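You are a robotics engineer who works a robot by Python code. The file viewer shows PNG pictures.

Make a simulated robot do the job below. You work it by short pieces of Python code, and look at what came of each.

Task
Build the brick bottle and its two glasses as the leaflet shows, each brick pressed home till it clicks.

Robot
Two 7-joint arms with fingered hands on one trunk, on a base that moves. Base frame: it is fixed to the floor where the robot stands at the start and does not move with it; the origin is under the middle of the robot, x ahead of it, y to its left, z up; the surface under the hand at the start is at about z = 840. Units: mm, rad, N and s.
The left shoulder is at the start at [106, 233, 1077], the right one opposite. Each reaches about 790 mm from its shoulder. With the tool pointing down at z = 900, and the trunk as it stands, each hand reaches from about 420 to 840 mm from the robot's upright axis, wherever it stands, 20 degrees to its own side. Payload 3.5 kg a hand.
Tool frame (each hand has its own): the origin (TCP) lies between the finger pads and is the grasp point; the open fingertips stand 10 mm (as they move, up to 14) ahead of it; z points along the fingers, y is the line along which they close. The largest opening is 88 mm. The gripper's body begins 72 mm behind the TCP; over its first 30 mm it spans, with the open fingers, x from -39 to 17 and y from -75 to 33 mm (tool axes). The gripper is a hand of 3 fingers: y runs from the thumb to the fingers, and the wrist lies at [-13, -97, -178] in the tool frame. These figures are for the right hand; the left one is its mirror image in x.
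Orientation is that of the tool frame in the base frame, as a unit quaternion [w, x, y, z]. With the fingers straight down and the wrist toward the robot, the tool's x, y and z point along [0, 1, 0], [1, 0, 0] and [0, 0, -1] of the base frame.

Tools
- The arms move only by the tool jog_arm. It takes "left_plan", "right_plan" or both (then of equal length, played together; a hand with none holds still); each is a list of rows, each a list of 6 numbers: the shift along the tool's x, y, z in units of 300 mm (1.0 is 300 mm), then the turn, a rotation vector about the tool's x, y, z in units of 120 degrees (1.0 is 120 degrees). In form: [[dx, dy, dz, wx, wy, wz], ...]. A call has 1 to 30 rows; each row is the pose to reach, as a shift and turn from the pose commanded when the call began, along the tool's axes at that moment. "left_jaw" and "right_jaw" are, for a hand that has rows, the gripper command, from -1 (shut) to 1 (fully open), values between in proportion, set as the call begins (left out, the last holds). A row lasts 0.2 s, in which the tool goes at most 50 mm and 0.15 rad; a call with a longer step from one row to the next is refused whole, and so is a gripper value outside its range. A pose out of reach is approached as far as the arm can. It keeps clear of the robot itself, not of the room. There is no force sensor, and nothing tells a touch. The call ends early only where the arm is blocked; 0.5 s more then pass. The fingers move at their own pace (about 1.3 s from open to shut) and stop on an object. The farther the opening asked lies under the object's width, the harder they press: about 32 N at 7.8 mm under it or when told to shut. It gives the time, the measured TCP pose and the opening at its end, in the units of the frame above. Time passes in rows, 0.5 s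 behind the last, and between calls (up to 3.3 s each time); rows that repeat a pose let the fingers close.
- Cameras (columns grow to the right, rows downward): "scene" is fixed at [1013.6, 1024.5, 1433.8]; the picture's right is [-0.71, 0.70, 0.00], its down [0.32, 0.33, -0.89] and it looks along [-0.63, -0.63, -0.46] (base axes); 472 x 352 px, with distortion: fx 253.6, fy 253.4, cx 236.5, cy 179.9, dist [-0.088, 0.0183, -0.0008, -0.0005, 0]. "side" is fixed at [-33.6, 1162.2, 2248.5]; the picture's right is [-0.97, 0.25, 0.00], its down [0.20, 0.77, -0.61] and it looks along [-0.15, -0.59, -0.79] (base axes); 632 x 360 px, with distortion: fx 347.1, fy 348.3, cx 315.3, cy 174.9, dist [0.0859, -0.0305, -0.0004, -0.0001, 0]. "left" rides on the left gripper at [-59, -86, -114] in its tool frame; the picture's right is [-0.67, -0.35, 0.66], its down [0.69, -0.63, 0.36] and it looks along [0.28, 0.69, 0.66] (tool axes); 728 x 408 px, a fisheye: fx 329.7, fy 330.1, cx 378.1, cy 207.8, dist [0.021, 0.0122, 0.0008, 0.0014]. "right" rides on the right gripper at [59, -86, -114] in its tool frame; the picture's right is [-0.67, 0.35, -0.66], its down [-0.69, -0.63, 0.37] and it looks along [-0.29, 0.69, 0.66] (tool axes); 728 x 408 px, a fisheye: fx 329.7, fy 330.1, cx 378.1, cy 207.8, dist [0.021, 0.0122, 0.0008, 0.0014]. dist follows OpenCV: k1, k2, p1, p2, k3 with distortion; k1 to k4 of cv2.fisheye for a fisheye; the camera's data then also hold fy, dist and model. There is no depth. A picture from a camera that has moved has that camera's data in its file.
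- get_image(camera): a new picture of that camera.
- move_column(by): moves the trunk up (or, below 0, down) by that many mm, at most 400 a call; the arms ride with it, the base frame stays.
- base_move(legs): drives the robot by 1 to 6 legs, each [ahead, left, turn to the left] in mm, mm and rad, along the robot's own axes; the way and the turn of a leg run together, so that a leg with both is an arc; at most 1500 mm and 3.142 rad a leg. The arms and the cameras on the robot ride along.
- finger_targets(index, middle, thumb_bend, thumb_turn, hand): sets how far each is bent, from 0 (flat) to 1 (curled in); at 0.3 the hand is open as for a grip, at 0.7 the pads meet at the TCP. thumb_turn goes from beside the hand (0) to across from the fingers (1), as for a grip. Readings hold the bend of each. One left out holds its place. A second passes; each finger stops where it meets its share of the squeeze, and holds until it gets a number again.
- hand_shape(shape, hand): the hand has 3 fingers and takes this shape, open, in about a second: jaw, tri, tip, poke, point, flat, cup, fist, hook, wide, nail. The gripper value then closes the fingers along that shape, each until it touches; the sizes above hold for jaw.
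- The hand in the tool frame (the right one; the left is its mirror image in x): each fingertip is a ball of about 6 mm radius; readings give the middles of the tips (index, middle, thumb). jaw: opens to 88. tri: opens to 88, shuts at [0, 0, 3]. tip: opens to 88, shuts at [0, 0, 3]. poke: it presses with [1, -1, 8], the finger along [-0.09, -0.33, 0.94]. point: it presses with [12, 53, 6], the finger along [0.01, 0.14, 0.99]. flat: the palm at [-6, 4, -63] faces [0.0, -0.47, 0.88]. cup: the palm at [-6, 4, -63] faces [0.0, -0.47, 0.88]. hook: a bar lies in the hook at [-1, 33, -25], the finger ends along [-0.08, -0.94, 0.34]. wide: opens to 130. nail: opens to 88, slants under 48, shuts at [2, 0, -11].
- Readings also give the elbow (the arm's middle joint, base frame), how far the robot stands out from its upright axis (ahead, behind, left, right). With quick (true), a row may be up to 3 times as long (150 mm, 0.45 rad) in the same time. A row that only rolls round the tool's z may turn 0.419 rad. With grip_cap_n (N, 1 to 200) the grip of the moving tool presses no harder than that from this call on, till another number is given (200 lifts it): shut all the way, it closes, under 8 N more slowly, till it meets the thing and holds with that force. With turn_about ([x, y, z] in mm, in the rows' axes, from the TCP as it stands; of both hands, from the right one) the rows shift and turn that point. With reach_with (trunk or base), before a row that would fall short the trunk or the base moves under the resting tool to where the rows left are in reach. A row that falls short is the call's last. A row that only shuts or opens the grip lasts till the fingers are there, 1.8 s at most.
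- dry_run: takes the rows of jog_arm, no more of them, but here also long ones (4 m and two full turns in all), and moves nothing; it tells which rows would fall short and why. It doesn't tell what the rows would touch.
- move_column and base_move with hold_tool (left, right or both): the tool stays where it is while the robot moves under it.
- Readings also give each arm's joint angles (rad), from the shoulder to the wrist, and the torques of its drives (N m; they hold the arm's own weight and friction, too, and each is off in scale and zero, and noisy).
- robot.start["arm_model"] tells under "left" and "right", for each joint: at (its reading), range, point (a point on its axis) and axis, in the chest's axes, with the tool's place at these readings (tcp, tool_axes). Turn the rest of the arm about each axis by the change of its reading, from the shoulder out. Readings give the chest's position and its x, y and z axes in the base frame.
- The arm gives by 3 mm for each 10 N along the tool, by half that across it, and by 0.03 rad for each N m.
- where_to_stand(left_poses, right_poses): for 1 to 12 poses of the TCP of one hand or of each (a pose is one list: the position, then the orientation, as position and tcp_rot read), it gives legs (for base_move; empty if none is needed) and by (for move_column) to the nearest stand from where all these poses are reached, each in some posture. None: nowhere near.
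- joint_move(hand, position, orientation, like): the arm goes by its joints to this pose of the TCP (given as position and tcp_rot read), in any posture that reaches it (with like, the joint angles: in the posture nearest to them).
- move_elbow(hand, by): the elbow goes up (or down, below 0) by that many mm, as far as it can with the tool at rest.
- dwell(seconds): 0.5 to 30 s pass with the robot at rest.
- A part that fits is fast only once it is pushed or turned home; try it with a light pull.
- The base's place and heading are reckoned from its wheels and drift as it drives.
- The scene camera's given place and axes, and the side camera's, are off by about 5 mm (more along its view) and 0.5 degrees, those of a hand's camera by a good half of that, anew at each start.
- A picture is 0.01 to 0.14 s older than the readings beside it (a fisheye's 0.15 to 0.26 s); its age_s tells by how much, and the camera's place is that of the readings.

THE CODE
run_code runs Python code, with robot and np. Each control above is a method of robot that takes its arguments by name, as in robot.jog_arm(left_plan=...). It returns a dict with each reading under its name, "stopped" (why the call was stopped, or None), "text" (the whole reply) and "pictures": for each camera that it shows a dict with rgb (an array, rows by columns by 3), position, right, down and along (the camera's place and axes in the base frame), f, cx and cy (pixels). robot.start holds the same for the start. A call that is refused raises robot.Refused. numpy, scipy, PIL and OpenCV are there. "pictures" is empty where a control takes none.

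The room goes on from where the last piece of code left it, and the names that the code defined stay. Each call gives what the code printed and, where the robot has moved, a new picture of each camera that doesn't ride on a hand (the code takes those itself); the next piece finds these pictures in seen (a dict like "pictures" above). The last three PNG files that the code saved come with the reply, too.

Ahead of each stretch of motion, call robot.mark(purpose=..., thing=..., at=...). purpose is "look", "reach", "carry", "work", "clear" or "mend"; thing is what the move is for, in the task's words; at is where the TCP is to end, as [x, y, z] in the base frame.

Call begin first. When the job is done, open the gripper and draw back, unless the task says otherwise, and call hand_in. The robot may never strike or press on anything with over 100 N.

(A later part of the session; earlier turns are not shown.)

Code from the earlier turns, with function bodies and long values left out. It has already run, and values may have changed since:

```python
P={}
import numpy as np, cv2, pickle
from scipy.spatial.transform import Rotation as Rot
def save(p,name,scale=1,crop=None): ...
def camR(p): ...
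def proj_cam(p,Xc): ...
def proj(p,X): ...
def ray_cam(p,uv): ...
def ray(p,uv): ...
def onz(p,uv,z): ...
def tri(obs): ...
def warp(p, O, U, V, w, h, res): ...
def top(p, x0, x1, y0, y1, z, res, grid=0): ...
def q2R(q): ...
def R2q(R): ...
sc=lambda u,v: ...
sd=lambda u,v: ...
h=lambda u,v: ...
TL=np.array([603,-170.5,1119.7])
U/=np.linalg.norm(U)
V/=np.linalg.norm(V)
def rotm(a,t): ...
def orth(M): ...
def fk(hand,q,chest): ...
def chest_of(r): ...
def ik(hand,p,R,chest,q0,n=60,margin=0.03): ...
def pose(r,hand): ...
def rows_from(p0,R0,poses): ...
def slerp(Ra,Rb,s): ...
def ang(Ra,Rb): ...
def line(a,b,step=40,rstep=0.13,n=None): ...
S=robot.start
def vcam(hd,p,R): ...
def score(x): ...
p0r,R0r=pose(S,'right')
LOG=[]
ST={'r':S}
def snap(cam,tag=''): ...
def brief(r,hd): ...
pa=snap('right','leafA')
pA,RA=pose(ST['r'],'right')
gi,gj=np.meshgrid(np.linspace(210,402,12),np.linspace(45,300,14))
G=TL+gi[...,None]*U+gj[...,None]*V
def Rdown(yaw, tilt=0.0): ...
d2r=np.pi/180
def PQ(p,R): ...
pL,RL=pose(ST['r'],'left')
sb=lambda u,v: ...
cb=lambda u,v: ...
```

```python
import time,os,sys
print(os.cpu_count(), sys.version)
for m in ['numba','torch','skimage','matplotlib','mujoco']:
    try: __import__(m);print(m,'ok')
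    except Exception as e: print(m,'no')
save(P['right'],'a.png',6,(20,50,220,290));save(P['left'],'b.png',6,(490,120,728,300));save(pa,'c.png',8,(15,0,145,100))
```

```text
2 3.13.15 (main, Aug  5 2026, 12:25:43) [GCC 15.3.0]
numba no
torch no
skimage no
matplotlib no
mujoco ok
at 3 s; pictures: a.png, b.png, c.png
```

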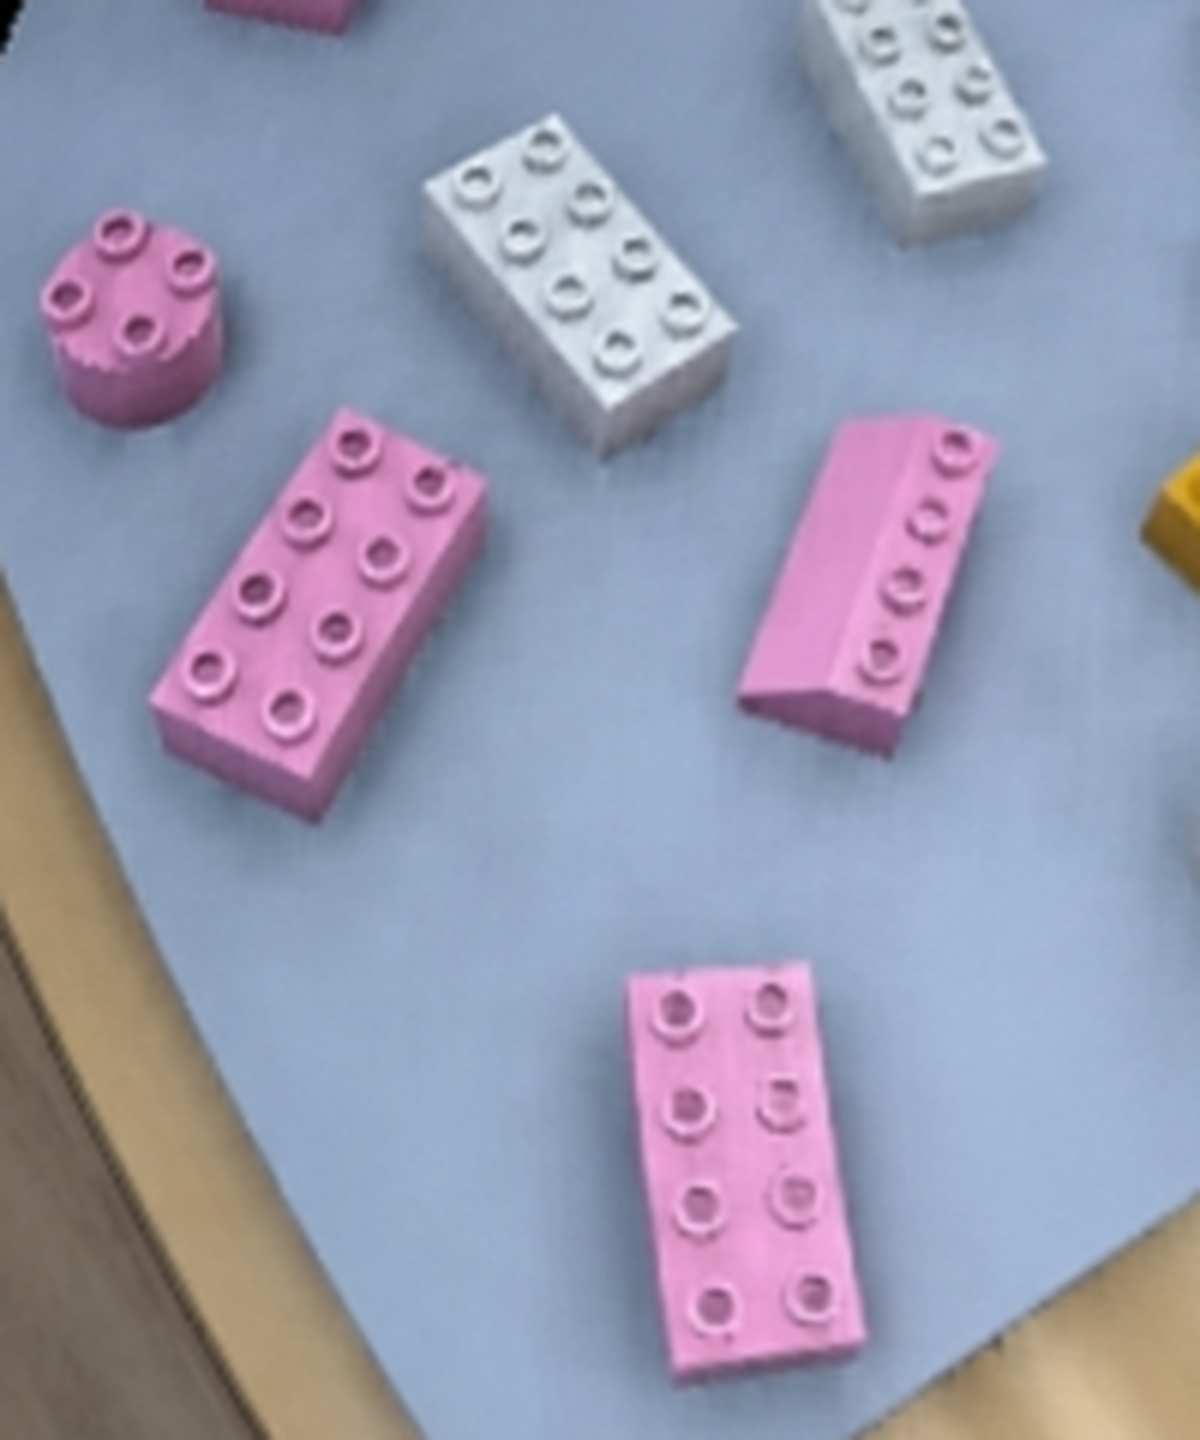

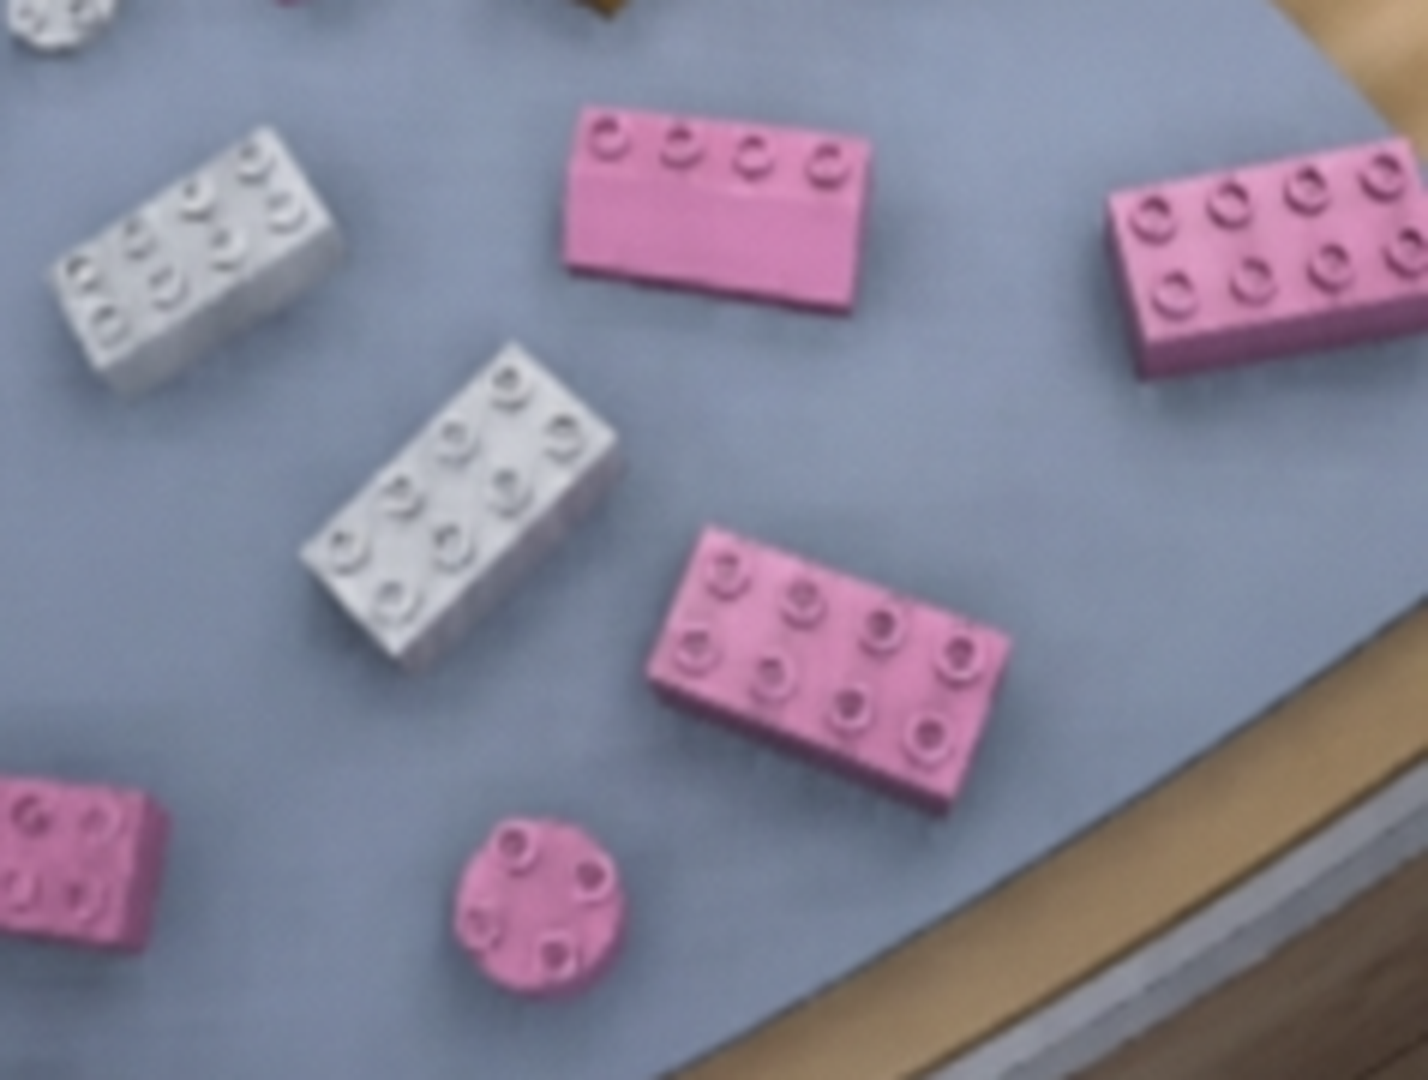

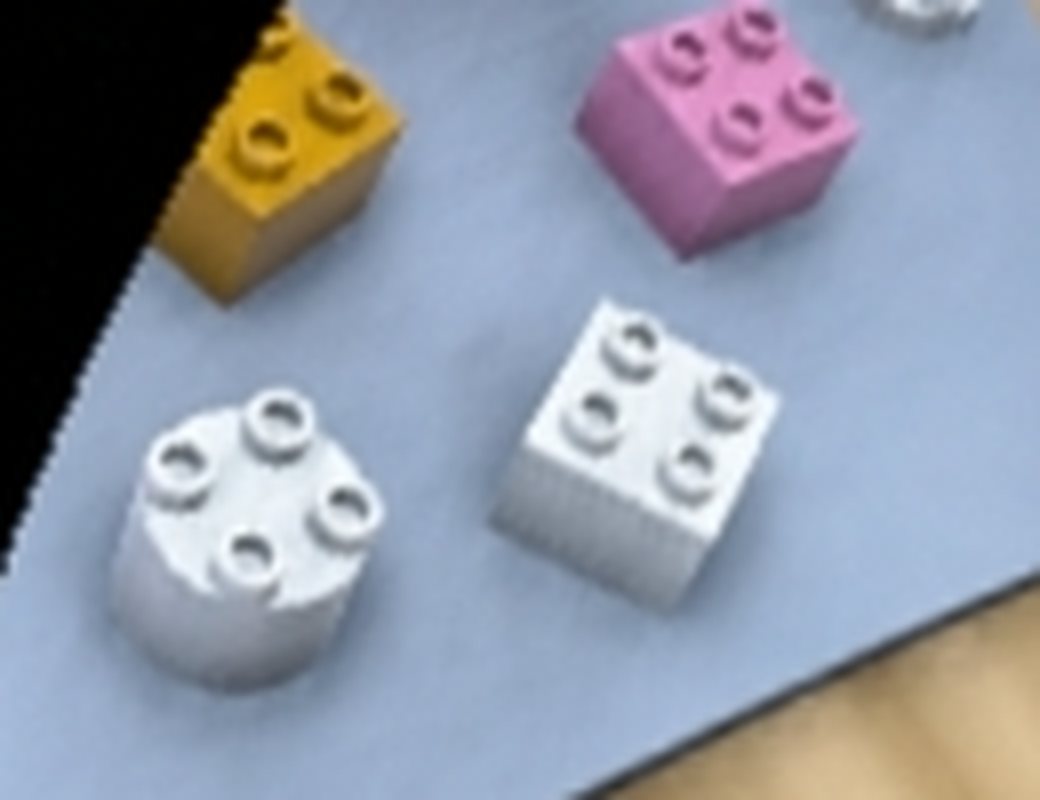

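```python
ra=lambda u,v:(20+(u+0.5)/6-0.5,50+(v+0.5)/6-0.5)
lb=lambda u,v:(490+(u+0.5)/6-0.5,120+(v+0.5)/6-0.5)
pc=lambda u,v:(15+(u+0.5)/8-0.5,(v+0.5)/8-0.5)
prs={'F1':((424,186),(398,656)),'F2':((556,112),(299,552)),'F3':((740,326),(513,340)),'F4':((611,404),(620,433)),
'B1':((343,407),(645,672)),'B2':((490,479),(709,523)),'B3':((313,777),(1013,637)),'B4':((150,701),(948,795)),
'A1':((627,975),(1148,343)),'A2':((809,961),(1107,194)),'A3':((866,1338),(1408,136)),'Fb':((603,456),(625,462)),'Bb':((318,823),(1005,660))}
X={}
for k,(a,b) in prs.items():
    X[k],e=tri([(P['right'],ra(*a)),(P['left'],lb(*b))]);print(k,X[k],np.array(e))
for a,b in [('F1','F2'),('F2','F3'),('F3','F4'),('F4','F1'),('B1','B2'),('B2','B3'),('B3','B4'),('B4','B1'),('A1','A2'),('A2','A3')]: print(a,b,np.linalg.norm(X[a]-X[b]))
```

```text
F1 [520.63 175.11 872.99] [1.2  1.11]
F2 [551.89 175.27 874.13] [0.83 0.76]
F3 [551.41 112.09 874.37] [0.66 0.6 ]
F4 [519.95 112.06 875.41] [1.11 1.  ]
B1 [481.85 142.48 873.44] [0.92 0.84]
B2 [493.54 113.26 874.84] [1.02 0.92]
B3 [436.34  88.92 874.01] [1.85 1.62]
B4 [424.4  117.99 873.1 ] [1.2  1.05]
A1 [453.36  28.44 875.22] [1.37 1.17]
A2 [477.59   9.3  876.22] [0.72 0.62]
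A3 [438.31 -39.12 877.86] [1.12 0.94]
Fb [520.46 112.35 859.15] [0.31 0.28]
Bb [436.38  88.87 858.48] [0.79 0.69]
F1 F2 31.289114323349917
F2 F3 63.17872505081317
F3 F4 31.469957367277125
F4 F1 63.09153777964672
B1 B2 31.508374887076858
B2 B3 62.17711739252272
B3 B4 31.438575593620097
B4 B1 62.456792671865585
A1 A2 30.887627436714812
A2 A3 62.3662093648607
at 3 s; pictures: none, as the robot has not moved
```

```python
lib3 = r'''
from scipy import ndimage as ndi
DIM=dict(pitch=16.0,gap=0.1,H=19.2,HP=6.4,HB=6.4,sr=4.7,si=3.0,sh=3.6,lip=3.2)
def Rz(a): return np.array([[np.cos(a),-np.sin(a),0],[np.sin(a),np.cos(a),0],[0,0,1.]])
def kind_dims(kind):
    return {'24':(4,2,DIM['H']),'22':(2,2,DIM['H']),'sl':(4,2,DIM['H']),'rd':(2,2,DIM['H']),'rp':(2,2,DIM['HP']),'base':(10,6,DIM['HB'])}[kind]
def studs_of(kind):
    nx,ny,H=kind_dims(kind);P_=DIM['pitch']
    s=[[(i-(nx-1)/2)*P_,(j-(ny-1)/2)*P_,H] for i in range(nx) for j in range(ny)]
    if kind=='sl': s=[t for t in s if t[1]<0]   # high side is -y
    return np.array(s)
def subdiv(P_,step=10):
    out=[]
    for a,b in zip(P_,np.roll(P_,-1,0)):
        n=max(1,int(np.linalg.norm(b-a)/step));out+= [a+(b-a)*k/n for k in range(n)]
    return np.array(out)
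_bf={}
def body_faces(kind):
    key=(kind,tuple(DIM.values()))
    if key in _bf: return _bf[key]
    nx,ny,H=kind_dims(kind);a=nx*DIM['pitch']/2-DIM['gap'];b=ny*DIM['pitch']/2-DIM['gap'];F=[]
    if kind in('24','22','base'):
        c=[(a,b),(-a,b),(-a,-b),(a,-b)]
        for i,n in enumerate([(0,1,0),(-1,0,0),(0,-1,0),(1,0,0)]):
            p,q=c[i],c[(i+1)%4];F.append(([(*p,0),(*q,0),(*q,H),(*p,H)],n,'s%d'%i))
        F.append(([(*p,H) for p in c],(0,0,1),'top'))
    elif kind=='sl':
        pr=[(-b,0),(b,0),(b,DIM['lip']),(0,H),(-b,H)]
        F.append(([(a,*p) for p in pr],(1,0,0),'s3'));F.append(([(-a,*p) for p in pr],(-1,0,0),'s1'))
        for i,n,nm in [(1,(0,1,0),'s0'),(2,(0,.707,.707),'sl'),(3,(0,0,1),'top'),(4,(0,-1,0),'s2')]:
            p,q=pr[i],pr[(i+1)%5];F.append(([(a,*p),(a,*q),(-a,*q),(-a,*p)],n,nm))
    else:
        t=np.linspace(0,2*np.pi,37)
        for i in range(36):
            p=(a*np.cos(t[i]),a*np.sin(t[i]));q=(a*np.cos(t[i+1]),a*np.sin(t[i+1]));m=(t[i]+t[i+1])/2
            F.append(([(*p,0),(*q,0),(*q,H),(*p,H)],(np.cos(m),np.sin(m),0),'c%d'%(i//3)))
        F.append(([(a*np.cos(u),a*np.sin(u),H) for u in t[:-1]],(0,0,1),'top'))
    _bf[key]=[(subdiv(np.array(p,float)),np.array(n,float),nm) for p,n,nm in F]
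    return _bf[key]
_t=np.linspace(0,2*np.pi,25)[:-1];_circ=np.stack([np.cos(_t),np.sin(_t),0*_t],1)
def polys(cam,parts,p,R):
    # parts: list of (name,kind,offset,yaw) in the object frame (p,R). Painter order.
    Rc=camR(cam);M=Rc.T@R;t=Rc.T@(p-cam['position']);eye=R.T@(cam['position']-p)
    out=[]
    order=sorted(parts,key=lambda a:(round(a[2][2],0),-np.linalg.norm(np.array(a[2][:2])-eye[:2])))
    for name,kind,off,yaw in order:
        off=np.array(off,float);Ry=Rz(yaw);M2=M@Ry;t2=t+M@off;e=Ry.T@(eye-off)
        for P_,n,nm in body_faces(kind):
            if (e-P_[0])@n>0: out.append((proj_cam(cam,P_@M2.T+t2),name+nm))
        S_=studs_of(kind);S_=S_[np.argsort(-np.linalg.norm(S_-e,axis=1))]
        up=np.array([0,0,DIM['sh']])
        rings=np.stack([_circ*DIM['sr'],_circ*DIM['sr']+up,_circ*DIM['si']+up,_circ*DIM['si']])
        UV=proj_cam(cam,(S_[:,None,None,:]+rings[None])@M2.T+t2)
        for s,uv in zip(S_,UV):
            if e[2]<s[2]+DIM['sh']:
                out.append((cv2.convexHull(np.vstack([uv[0],uv[1]]).astype(np.float32))[:,0],name+'o'));continue
            for k in range(8):
                idx=np.arange(3*k,3*k+4)%24;n=_circ[idx[1]]+_circ[idx[2]]
                if (e-s)@n>-0.4*np.linalg.norm((e-s)[:2])*2: out.append((np.vstack([uv[0][idx],uv[1][idx[::-1]]]),name+'o%d'%k))
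            out.append((uv[1],name+'ring'));out.append((uv[2],name+'in'))
            ar,I=cv2.intersectConvexConvex(uv[2].astype(np.float32),uv[3].astype(np.float32))
            if ar>0 and I is not None: out.append((I[:,0].astype(float),name+'fl'))
    return out
SS=4
def labels(pl,roi,ids):
    x0,y0,x1,y1=roi;L=np.zeros(((y1-y0)*SS,(x1-x0)*SS),np.uint8)
    for uv,nm in pl:
        if nm not in ids: ids[nm]=min(len(ids)+1,255)
        q=np.round((((uv-[x0,y0])+0.5)*SS-0.5)*16).astype(np.int32)
        cv2.fillPoly(L,[q],int(ids[nm]),cv2.LINE_8,4)
    return L
def down(a,sig):
    a=cv2.resize(a,(a.shape[1]//SS,a.shape[0]//SS),interpolation=cv2.INTER_AREA)
    return cv2.GaussianBlur(a,(0,0),sig)
VALID=np.zeros((408,728),np.uint8);cv2.circle(VALID,(378,208),368,1,-1)
class View:
    def __init__(s,cam,parts,mask=None,sig=0.8):
        s.cam=cam;s.parts=parts;s.sig=sig;s.img=np.asarray(cam['rgb']).astype(np.float32)
        s.mask=(VALID if mask is None else (mask>0)&(VALID>0)).astype(np.float32);s.ids={}
    def prep(s,cam,p,R,extra=0.0):
        pl=polys(cam,s.parts,p,R);al=np.vstack([a for a,_ in pl]);m=8
        x0,y0=np.maximum(np.floor(al.min(0))-m,0).astype(int);x1,y1=np.minimum(np.ceil(al.max(0))+m,[728,408]).astype(int)
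        if x1-x0<12 or y1-y0<12: s.roi=None;return False
        s.roi=(x0,y0,x1,y1);s.sg=np.hypot(s.sig,extra)
        I=s.img[y0:y1,x0:x1];s.I=cv2.GaussianBlur(I,(0,0),extra) if extra>0 else I
        L=labels(pl,s.roi,s.ids);sil=cv2.resize((L>0).astype(np.float32),(x1-x0,y1-y0),interpolation=cv2.INTER_AREA)>0.3
        dist=ndi.distance_transform_edt(~sil);mk=s.mask[y0:y1,x0:x1]
        wout=((dist>2.5+extra)&(mk>0)).astype(np.float32)
        s.bg=cv2.GaussianBlur(I*wout[...,None],(0,0),2.2)/(cv2.GaussianBlur(wout,(0,0),2.2)[...,None]+1e-6)
        s.w=((dist<=2.5+extra)&(mk>0)).astype(np.float32)
        sel=s.w>0
        if sel.sum()<60: s.roi=None;return False
        us=[u for u in np.unique(L) if u>0]
        A=np.stack([down((L==u).astype(np.float32),s.sg)[sel] for u in us],1)
        b0=down((L==0).astype(np.float32),s.sg)[sel]
        y=s.I[sel]-b0[:,None]*s.bg[sel];mean=np.median(s.I[sel&sil],0) if (sel&sil).any() else np.zeros(3)
        w=np.ones(len(y),np.float32)
        for it in range(3):
            Aw=A*w[:,None];C=np.linalg.solve(Aw.T@A+0.05*np.eye(len(us)),Aw.T@y+0.05*mean)
            e=np.linalg.norm(A@C-y,axis=1);w=1/(1+(e/35)**2)
        s.lut=np.zeros((256,3),np.float32)+mean;s.lut[us]=C;s.lut[0]=0;s.sel=sel
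        s.rw=np.ones(sel.sum(),np.float32)
        r=s.res(cam,p,R).reshape(-1,3);e=np.linalg.norm(r,axis=1);s.rms=float(np.sqrt((e**2).mean()));s.rw=np.sqrt(1/(1+(e/30)**2))
        return True
    def render(s,cam,p,R):
        L=labels(polys(cam,s.parts,p,R),s.roi,s.ids)
        l4=np.concatenate([s.lut,np.zeros((256,1),np.float32)],1);l4[0,3]=1
        a=down(cv2.LUT(cv2.merge([L,L,L,L]),l4.reshape(1,256,4)),s.sg)
        return a[...,:3]+a[...,3:]*s.bg
    def res(s,cam,p,R):
        d=(s.render(cam,p,R)-s.I)*s.w[...,None]
        d=d-0.9*cv2.GaussianBlur(d,(0,0),4)/(cv2.GaussianBlur(s.w,(0,0),4)[...,None]+1e-3)
        return (d[s.sel]*s.rw[:,None]).ravel()
def apply6(p,R,d,piv):
    dR=Rot.from_rotvec(d[3:]).as_matrix();c=p+R@piv
    return c+d[:3]+dR@(p-c),dR@R
def fit(views,p,R,dof=(0,1,5),its=(2,2,1,1,0,0,0,0),piv=None,verbose=False):
    piv=np.array([0,0,12.]) if piv is None else np.array(piv,float);dof=list(dof);H=None
    for ex in its:
        Js=[];rs=[]
        for v in views:
            if not v.prep(v.cam,p,R,ex): continue
            dist=np.linalg.norm(p-v.cam['position']);st=dist/330*(0.45+0.3*ex)
            ext=max(v.roi[2]-v.roi[0],v.roi[3]-v.roi[1])*dist/330/2.5
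            r0=v.res(v.cam,p,R);J=[]
            for k in dof:
                d=np.zeros(6);d[k]=st if k<3 else st/ext
                J.append((v.res(v.cam,*apply6(p,R,d,piv))-v.res(v.cam,*apply6(p,R,-d,piv)))/(2*d[k]))
            Js.append(np.array(J).T.astype(float));rs.append(r0.astype(float))
        if not Js: return p,R,None
        J=np.vstack(Js);r=np.concatenate(rs);H=J.T@J
        dx=-np.linalg.solve(H+1e-4*np.diag(np.diag(H))+1e-9*np.eye(len(dof)),J.T@r)*1.25
        d=np.zeros(6);d[dof]=dx
        sc_=max(1,np.linalg.norm(d[:3])/3,np.linalg.norm(d[3:])/0.12);d/=sc_
        p,R=apply6(p,R,d,piv)
        if verbose: print(ex,d,[round(v.rms,1) for v in views if v.roi])
    return p,R,dict(rms=[round(v.rms,1) for v in views if v.roi],last=d,H=H)
def yaw_of(R): return float(np.degrees(np.arctan2(R[1,0],R[0,0])))
def wire(cam,objs,roi=None,scale=4,col=(0,255,0)):
    al=[];
    for parts,p,R in objs: al+=polys(cam,parts,p,R)
    if roi is None:
        a=np.vstack([u for u,_ in al]);roi=(*np.maximum(a.min(0)-12,0).astype(int),*np.minimum(a.max(0)+12,[728,408]).astype(int))
    x0,y0,x1,y1=roi
    im=cv2.resize(np.asarray(cam['rgb'])[y0:y1,x0:x1].astype(np.uint8),None,fx=scale,fy=scale,interpolation=cv2.INTER_CUBIC)
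    E=np.zeros(im.shape[:2],np.uint8)
    for uv,nm in al:
        q=np.round((((uv-[x0,y0])+0.5)*scale-0.5)*16).astype(np.int32);cv2.fillPoly(E,[q],0,cv2.LINE_8,4)
        if nm[-2:] in('in','fl') or (nm[-2] in 'o' and nm[-1].isdigit()): continue
        cv2.polylines(E,[q],True,1,1,cv2.LINE_8,4)
    im[E>0]=col
    return im
def tile(ims,W=1500):
    rows=[];cur=[];w=0
    for a in ims:
        if w+a.shape[1]>W and cur: rows.append(cur);cur=[];w=0
        cur.append(a);w+=a.shape[1]
    rows.append(cur);W=max(sum(a.shape[1] for a in r) for r in rows)
    out=np.zeros((sum(max(a.shape[0] for a in r) for r in rows),W,3),np.uint8);y=0
    for r in rows:
        x=0
        for a in r: out[y:y+a.shape[0],x:x+a.shape[1]]=a;x+=a.shape[1]
        y+=max(a.shape[0] for a in r)
    return out
def one(kind): return [('b',kind,(0,0,0),0.0)]
'''
open('lib3.py','w').write(lib3); exec(lib3)
BK={'A':('24',450,-5,51),'B':('24',459,116,22),'C':('24',547,262,44),'D':('24',760,175,70),'E':('24',808,283,-20),'F':('24',536,143,90),'G':('24',625,142,78),
'H':('sl',543,58,30),'I':('sl',685,48,-28),'J':('22',685,-15,-5),'K':('22',622,-54,23),'L':('22',488,302,-25),'M':('22',613,18,2),'N':('22',677,244,40),'O':('rd',699,315,10),'Q':('rd',462,187,20),'R':('rd',566,-31,-10),'S':('rd',595,346,30),'T':('rp',720,112,40),'U':('rp',759,-4,30)}
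objs=[(one(k),np.array([x,y,854.]),Rz(a*d2r)) for k,x,y,a in BK.values()]
save(wire(P['left'],objs,(370,0,728,350),4),'a.png')
```

```text
at 3 s; pictures: a.png
```

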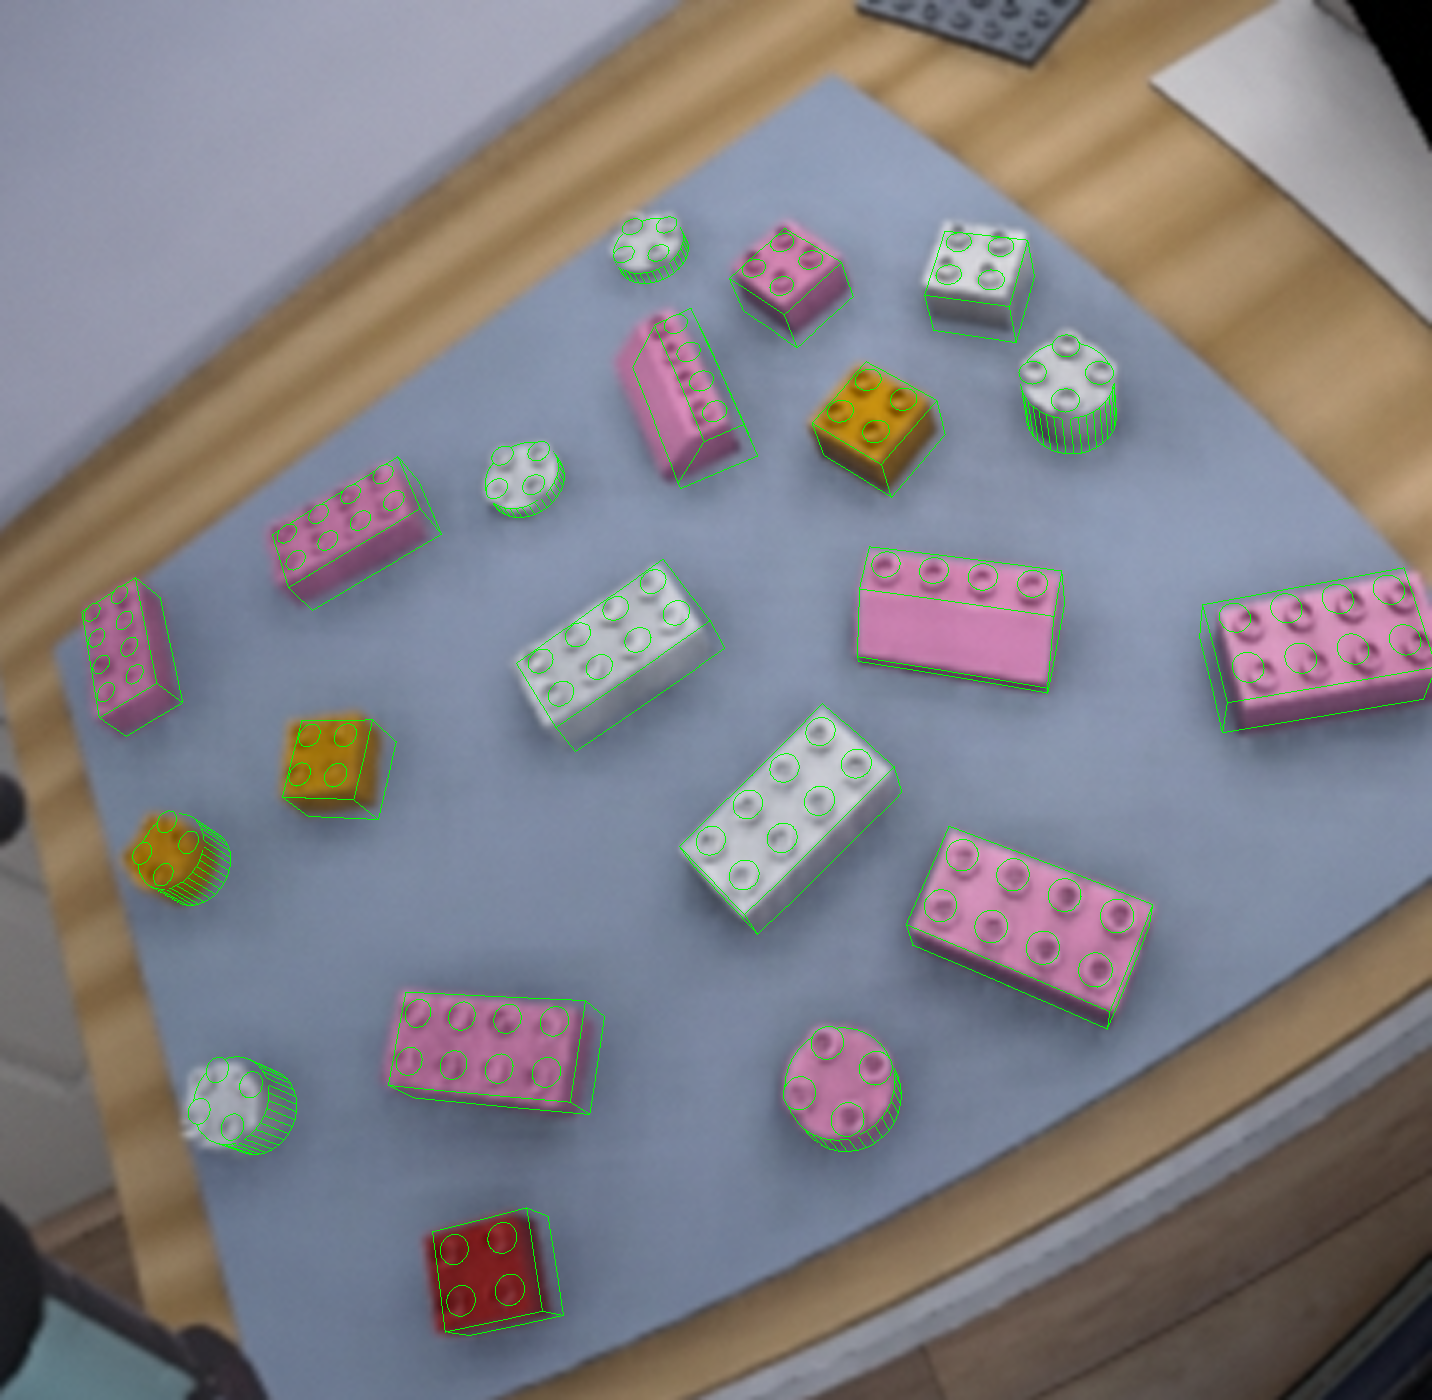

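```python
SIG={'left':0.95,'right':0.65}
t0=time.time();FL={};FR={}
for n,(k,x,y,a) in BK.items():
    p,R,inf=fit([View(P['left'],one(k),sig=SIG['left'])],np.array([x,y,854.]),Rz(a*d2r));FL[n]=(p,R)
    s=f"{n} L {p[:2]} {yaw_of(R):.1f} {inf['rms']}"
    if n in 'ABCDFGHIJKMQRTU':
        p,R,inf=fit([View(P['right'],one(k),sig=SIG['right'])],p,R);FR[n]=(p,R)
        s+=f" R {p[:2]} {yaw_of(R):.1f} {inf['rms']}"
    print(s)
print(time.time()-t0)
save(wire(P['left'],[(one(BK[n][0]),*FL[n]) for n in FL],(370,0,728,350),4),'a.png')
save(wire(P['right'],[(one(BK[n][0]),*FR[n]) for n in FR],(20,0,320,290),5),'b.png')
```

```text
A L [445.75  -6.93] 51.3 [11.0] R [447.86  -4.82] 51.3 [18.2]
B L [457.76 115.87] 23.1 [11.6] R [460.26 116.44] 23.0 [16.1]
C L [548.6  264.61] 41.5 [9.4] R [550.93 264.95] 41.6 [21.7]
D L [763.33 178.05] 65.7 [8.2] R [762.23 178.06] 64.7 [11.7]
E L [807.94 283.66] -23.3 [8.9]
F L [535.49 144.3 ] 89.7 [10.6] R [537.15 144.57] 89.7 [15.9]
G L [626.69 144.28] 75.2 [11.6] R [627.1  144.76] 74.9 [14.4]
H L [543.22  57.98] 30.5 [11.0] R [543.42  60.63] 30.1 [14.9]
I L [691.16  50.78] -26.4 [8.6] R [689.56  52.45] -26.2 [13.2]
J L [687.99 -18.48] -8.1 [9.3] R [685.39 -15.8 ] -7.2 [11.9]
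K L [625.15 -57.19] 20.4 [11.9] R [623.6  -53.86] 20.2 [14.8]
L L [488.87 305.26] -24.3 [8.4]
M L [614.98  19.08] 3.7 [11.7] R [614.26  20.61] 3.0 [18.5]
N L [681.12 245.19] 48.7 [10.5]
O L [703.06 319.32] 18.4 [11.1]
Q L [462.25 187.  ] 24.3 [11.5] R [465.14 187.19] 25.0 [16.5]
R L [566.17 -32.53] -10.8 [12.5] R [566.   -29.98] -8.9 [16.8]
S L [596.12 350.11] 48.6 [10.7]
T L [718.97 112.8 ] 42.0 [12.5] R [717.61 113.99] 41.3 [14.3]
U L [761.04  -5.14] 20.5 [11.5] R [757.31  -2.06] 23.2 [15.7]
17.668296813964844
at 3 s; pictures: a.png, b.png
```

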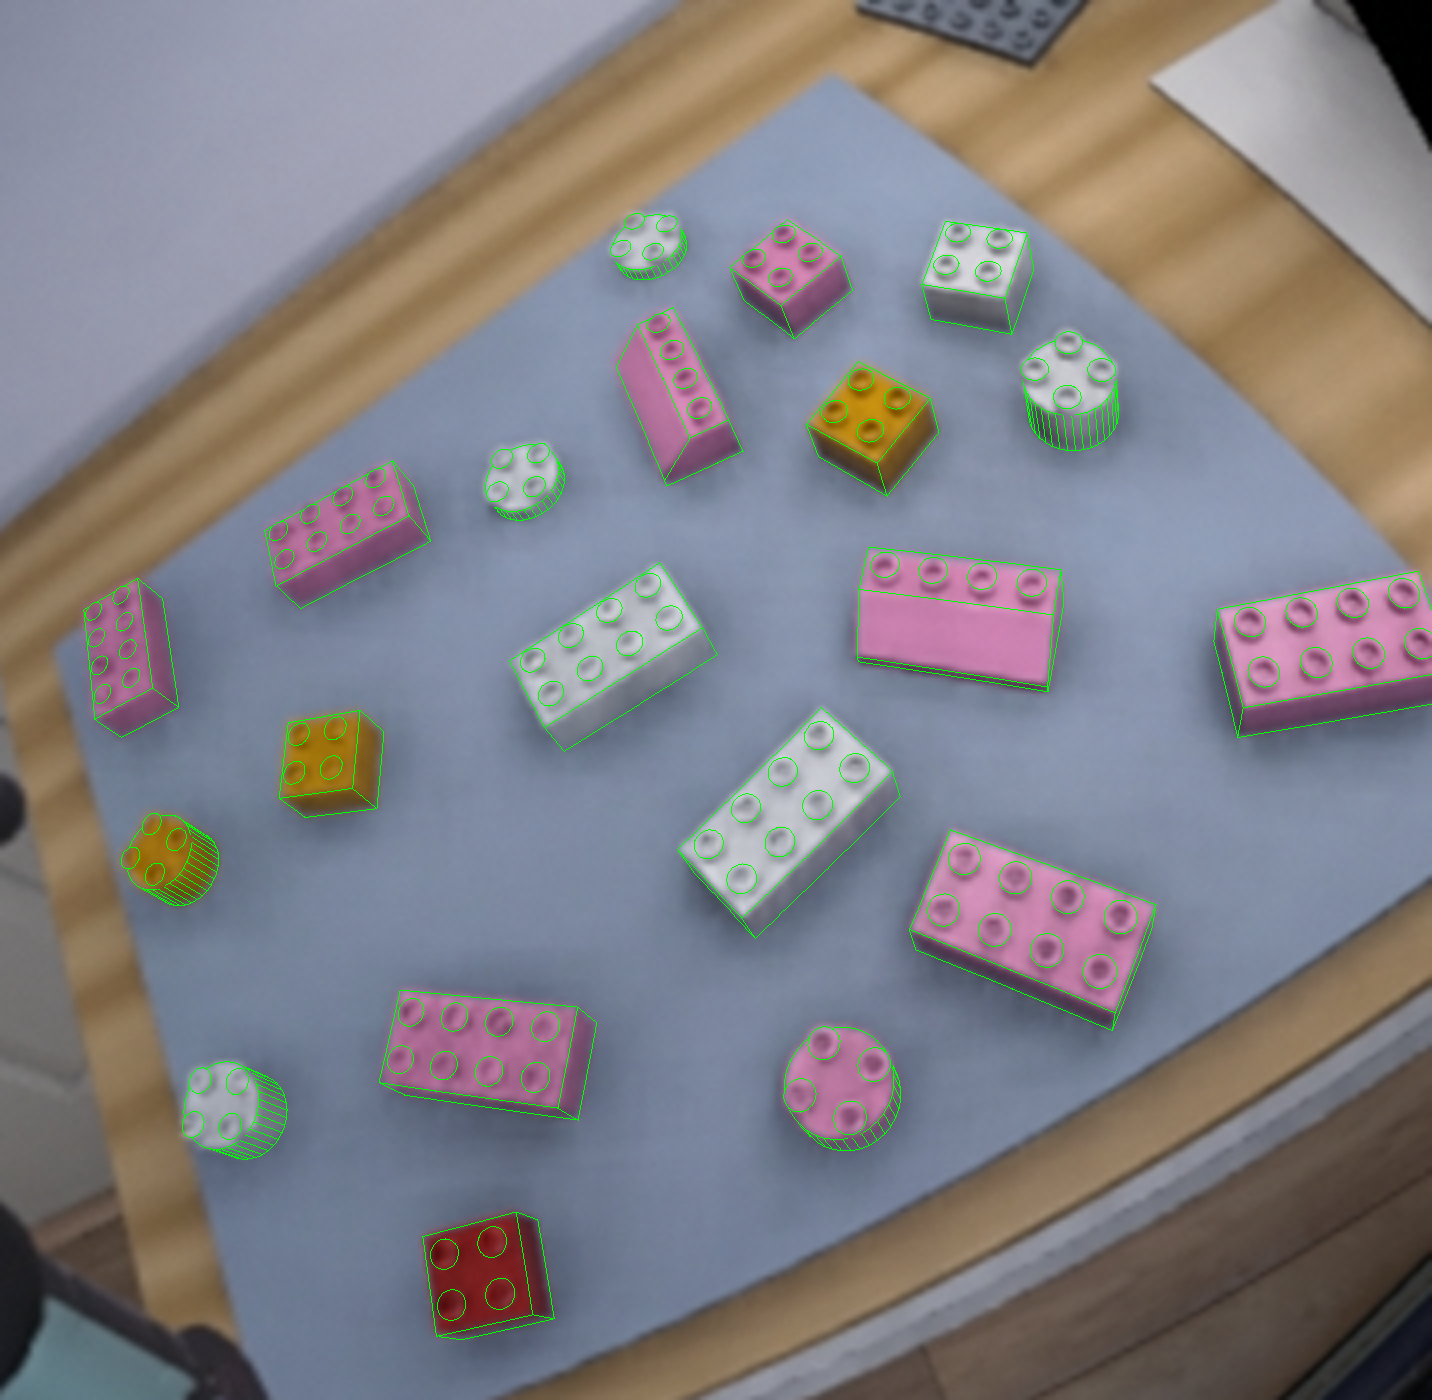

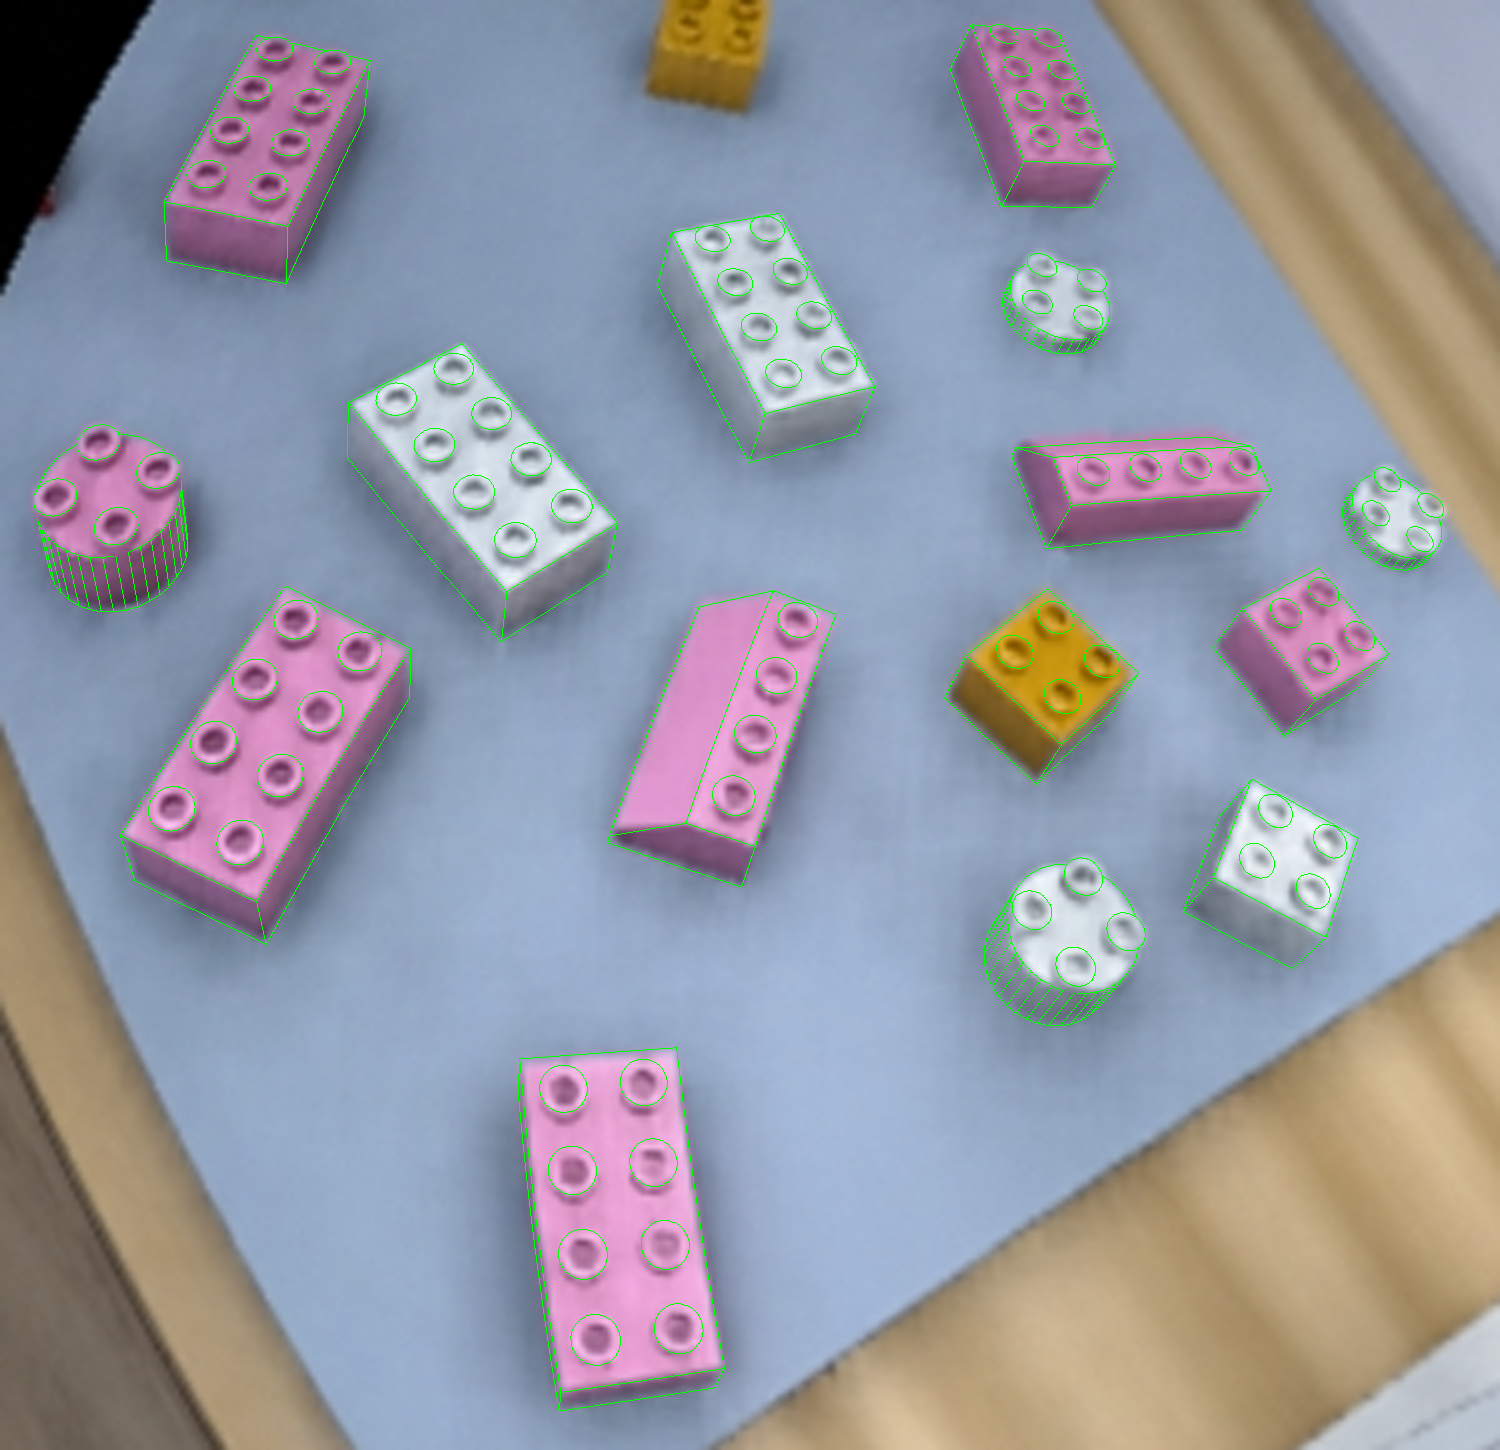

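```python
LAY={n:((FL[n][0]+FR[n][0])/2 if n in FR else FL[n][0],yaw_of(FL[n][1])) for n in FL}
def outline(n):
    k=BK[n][0];p,a=LAY[n]
    if k in('rd','rp'): o=_circ*16
    else:
        nx,ny,H=kind_dims(k);o=subdiv(np.array([[nx*8,ny*8,0],[-nx*8,ny*8,0],[-nx*8,-ny*8,0],[nx*8,-ny*8,0.]]),4)
    return (o@Rz(a*d2r).T+p)[:,:2]
m1=onz(P['right'],h(230,648),854);m2=onz(P['left'],h(1158,38),854);m3=onz(P['left'],h(768,325),854)
print(m1,m2,m3)
ca=np.arctan2(*(m2-m1)[1::-1]);print('counter angle',ca/d2r,np.arctan2(*(m3-m2)[1::-1])/d2r)
CF=Rz(-14.1*d2r);print('mat in counter frame',m1@CF,m2@CF,m3@CF)
def bestfit(rem,top_=4):
    O=np.vstack([outline(n) for n in LAY if n not in rem]);res=[]
    gx,gy=np.meshgrid(np.arange(420,820,3.),np.arange(-40,380,3.));C=np.stack([gx.ravel(),gy.ravel()],1)
    for a in np.arange(-180,0,5):
        R2=Rz(a*d2r)[:2,:2];Ol=O@R2;Cl=C@R2
        m=np.full(len(C),1e3)
        for i in range(0,len(Ol),50):
            d=np.abs(Ol[None,i:i+50]-Cl[:,None])-[80,48]
            m=np.minimum(m,(np.linalg.norm(np.maximum(d,0),axis=-1)+np.minimum(d.max(-1),0)).min(1))
        cs=(C[:,None]+np.array([[80,48],[-80,48],[80,-48],[-80,-48]])@R2.T)@CF[:2,:2]
        e=np.minimum(np.minimum(cs[...,0]-371,766-cs[...,0]),np.minimum(cs[...,1]-59,512-cs[...,1])).min(1)+8
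        m=np.minimum(m,e);i=m.argmax();res.append((round(m[i],1),int(a),C[i]))
    res.sort(key=lambda t:-t[0]);return res[:top_]
for rem in ['A','B','C','D','AB','CF','CL','DE','CS']: print(rem,bestfit(rem))
```

```text
[374.59 -33.21 854.  ] [ 754.61 -129.07  854.  ] [861.03 313.19 854.  ]
counter angle -14.15831935078202 76.47038583766341
mat in counter frame [371.39  59.05 854.  ] [763.32  58.65 854.  ] [758.79 513.51 854.  ]
A [(np.float64(4.1), -15, array([468., -10.])), (np.float64(2.4), -20, array([465.,  -4.])), (np.float64(0.5), -25, array([471.,  -1.])), (np.float64(-0.1), -10, array([471., -10.]))]
B [(np.float64(-8.2), -110, array([621., 257.])), (np.float64(-8.5), -120, array([624., 263.])), (np.float64(-8.6), -115, array([624., 263.])), (np.float64(-8.7), -105, array([621., 257.]))]
C [(np.float64(6.9), -165, array([564., 245.])), (np.float64(6.5), -170, array([561., 239.])), (np.float64(6.3), -175, array([570., 236.])), (np.float64(6.3), -160, array([558., 248.]))]
D [(np.float64(1.4), -160, array([732., 188.])), (np.float64(1.3), -165, array([744., 188.])), (np.float64(0.7), -170, array([735., 182.])), (np.float64(0.7), -155, array([738., 194.]))]
AB [(np.float64(8.6), -105, array([444.,  38.])), (np.float64(7.9), -100, array([447.,  35.])), (np.float64(5.3), -95, array([453.,  44.])), (np.float64(4.1), -15, array([468., -10.]))]
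CF [(np.float64(20.3), -105, array([564., 236.])), (np.float64(18.4), -110, array([564., 221.])), (np.float64(16.8), -115, array([573., 233.])), (np.float64(15.8), -100, array([561., 233.]))]
CL [(np.float64(25.8), -10, array([555., 266.])), (np.float64(23.1), -15, array([549., 269.])), (np.float64(22.9), -5, array([555., 266.])), (np.float64(21.6), -20, array([552., 272.]))]
DE [(np.float64(26.9), -105, array([777., 230.])), (np.float64(23.4), -110, array([774., 230.])), (np.float64(22.8), -100, array([777., 230.])), (np.float64(20.7), -115, array([768., 221.]))]
CS [(np.float64(23.8), -110, array([579., 278.])), (np.float64(23.2), -105, array([576., 284.])), (np.float64(23.1), -115, array([585., 275.])), (np.float64(20.6), -120, array([585., 275.]))]
at 3 s; pictures: none, as the robot has not moved
```

```python
lib4 = r'''
d2r=np.pi/180
def Rdown(yaw,tilt=0.0):
    y=np.array([np.cos(yaw),np.sin(yaw),0]);z=np.array([0,0,-1.]);x=np.cross(y,z)
    return np.array([x,y,z]).T@rotm([0,1,0],tilt)
def tool_yaw(R): return float(np.degrees(np.arctan2(R[1,1],R[0,1])))
def tool_tilt(R): return np.degrees(R[:2,2])
def jaw_of(w): return float(np.clip(w/44-1,-1,1))
def cur(hd='left'): return pose(ST['r'],hd)
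def smooth_path(start,wps,step=42,rstep=0.13,rot=(0.0,1.0),end=0.45,turn=None):
    pts=[np.array(start[0],float)]+[np.array(w,float) for w in wps[:-1]]+[np.array(wps[-1][0],float)]
    for it in range(3):
        if len(pts)<3: break
        new=[pts[0]]
        for i in range(len(pts)-1):
            a,b=pts[i],pts[i+1]
            if i>0: new.append(0.75*a+0.25*b)
            if i<len(pts)-2: new.append(0.25*a+0.75*b)
        pts=new+[pts[-1]]
    pts=np.array(pts);s=np.r_[0,np.cumsum(np.linalg.norm(np.diff(pts,axis=0),axis=1))];L=max(s[-1],1e-6)
    R0,R1=start[1],wps[-1][1]
    u=np.linspace(0,1,401);Pp=np.stack([np.interp(u*L,s,pts[:,k]) for k in range(3)],1)
    f=np.clip((u-rot[0])/(rot[1]-rot[0]),0,1)
    if turn is None: turn=((tool_yaw(R1)-tool_yaw(R0)+180)%360-180)
    Rres=Rz(-turn*d2r)@R1;A=np.hypot(abs(turn*d2r),ang(R0,Rres))
    cost=np.r_[0,np.cumsum(np.maximum(np.diff(u)*L/step,np.diff(f)*A/rstep))]
    T=cost[-1];n=max(1,int(np.ceil(T+(1-end)+0.3))) if T>0.5 else 1
    w=np.ones(n)
    if n>=3: w[0]=0.7;w[-1]=end
    elif n==2: w[-1]=0.6
    tt=np.cumsum(w)/w.sum()*T;out=[]
    for t in tt:
        uu=np.interp(t,cost,u) if T>1e-9 else 1.0;ff=float(np.interp(uu,u,f))
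        out.append((np.array([np.interp(uu,u,Pp[:,k]) for k in range(3)]),Rz(turn*d2r*ff)@slerp(R0,Rres,ff)))
    out[-1]=(np.array(wps[-1][0],float),R1)
    return out
def run(hd,poses,w=None,base=None,quiet=False,**kw):
    p0,R0=base if base is not None else cur(hd)
    a={hd+'_plan':rows_from(p0,R0,poses)}
    if w is not None: a[hd+'_jaw']=jaw_of(w)
    r=robot.jog_arm(**a,**kw);ST['r']=r
    p,R=cur(hd)
    if not quiet: print(f"t{r['clock']} stop={r['stopped']} pos{p} err{p-poses[-1][0]} yaw{tool_yaw(R):.2f} tilt{tool_tilt(R)} open{r[hd+'_opening']} J{np.array(r[hd+'_joint angles'])} el{r[hd+'_elbow']}")
    return r
def dry(hd,poses):
    p0,R0=cur(hd);r=robot.dry_run(**{hd+'_plan':rows_from(p0,R0,poses)});return r['text'].split('\n')[0]
def rest(t=0.5):
    ST['r']=robot.dwell(seconds=t);return ST['r']
def snap(cam,tag=''):
    r=robot.get_image(camera=cam);p=r['pictures'][cam];p['tag']=tag
    p['read']={k:v for k,v in ST['r'].items() if k not in('pictures','text')}
    LOG.append((cam,p));return p
'''
open('lib4.py','w').write(lib4); exec(lib4)
r=robot.get_image(camera='left');print(r.keys())
for c in ['left','right']: P[c]['read']={k:v for k,v in S.items() if k not in('pictures','text','arm_model')}
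pC=LAY['C'][0];yC=41.5-90
tgt=(np.array([pC[0],pC[1],925.]),Rdown(yC*d2r))
path=smooth_path(cur(),[tgt],rot=(0,0.9));print(len(path),dry('left',path))
robot.mark(purpose='reach',thing='first pink 2x4 brick',at=[float(pC[0]),float(pC[1]),872.])
run('left',path,w=54)
l1=snap('left','aboveC');print(l1['age_s'],ST['r']['left_fingertips']);save(l1,'l.png',2)
```

```text
dict_keys(['stopped', 'text', 'taken', 'pictures'])
8 every row is in reach
t5.4 stop=None pos[547.6 263.8 926.8] err[-2.16 -0.98  1.8 ] yaw-48.67 tilt[-0.17 -0.19] open55.8 J[ 1.01  1.31 -0.47  1.82  2.02 -1.43  0.23] el[253.6, 490.9, 1032.4]
0.241 [[-5.9, 33.0, 4.2], [8.7, 32.4, 2.8], [-0.8, -34.0, 2.6]]
at 5 s; pictures: scene, side, l.png
```

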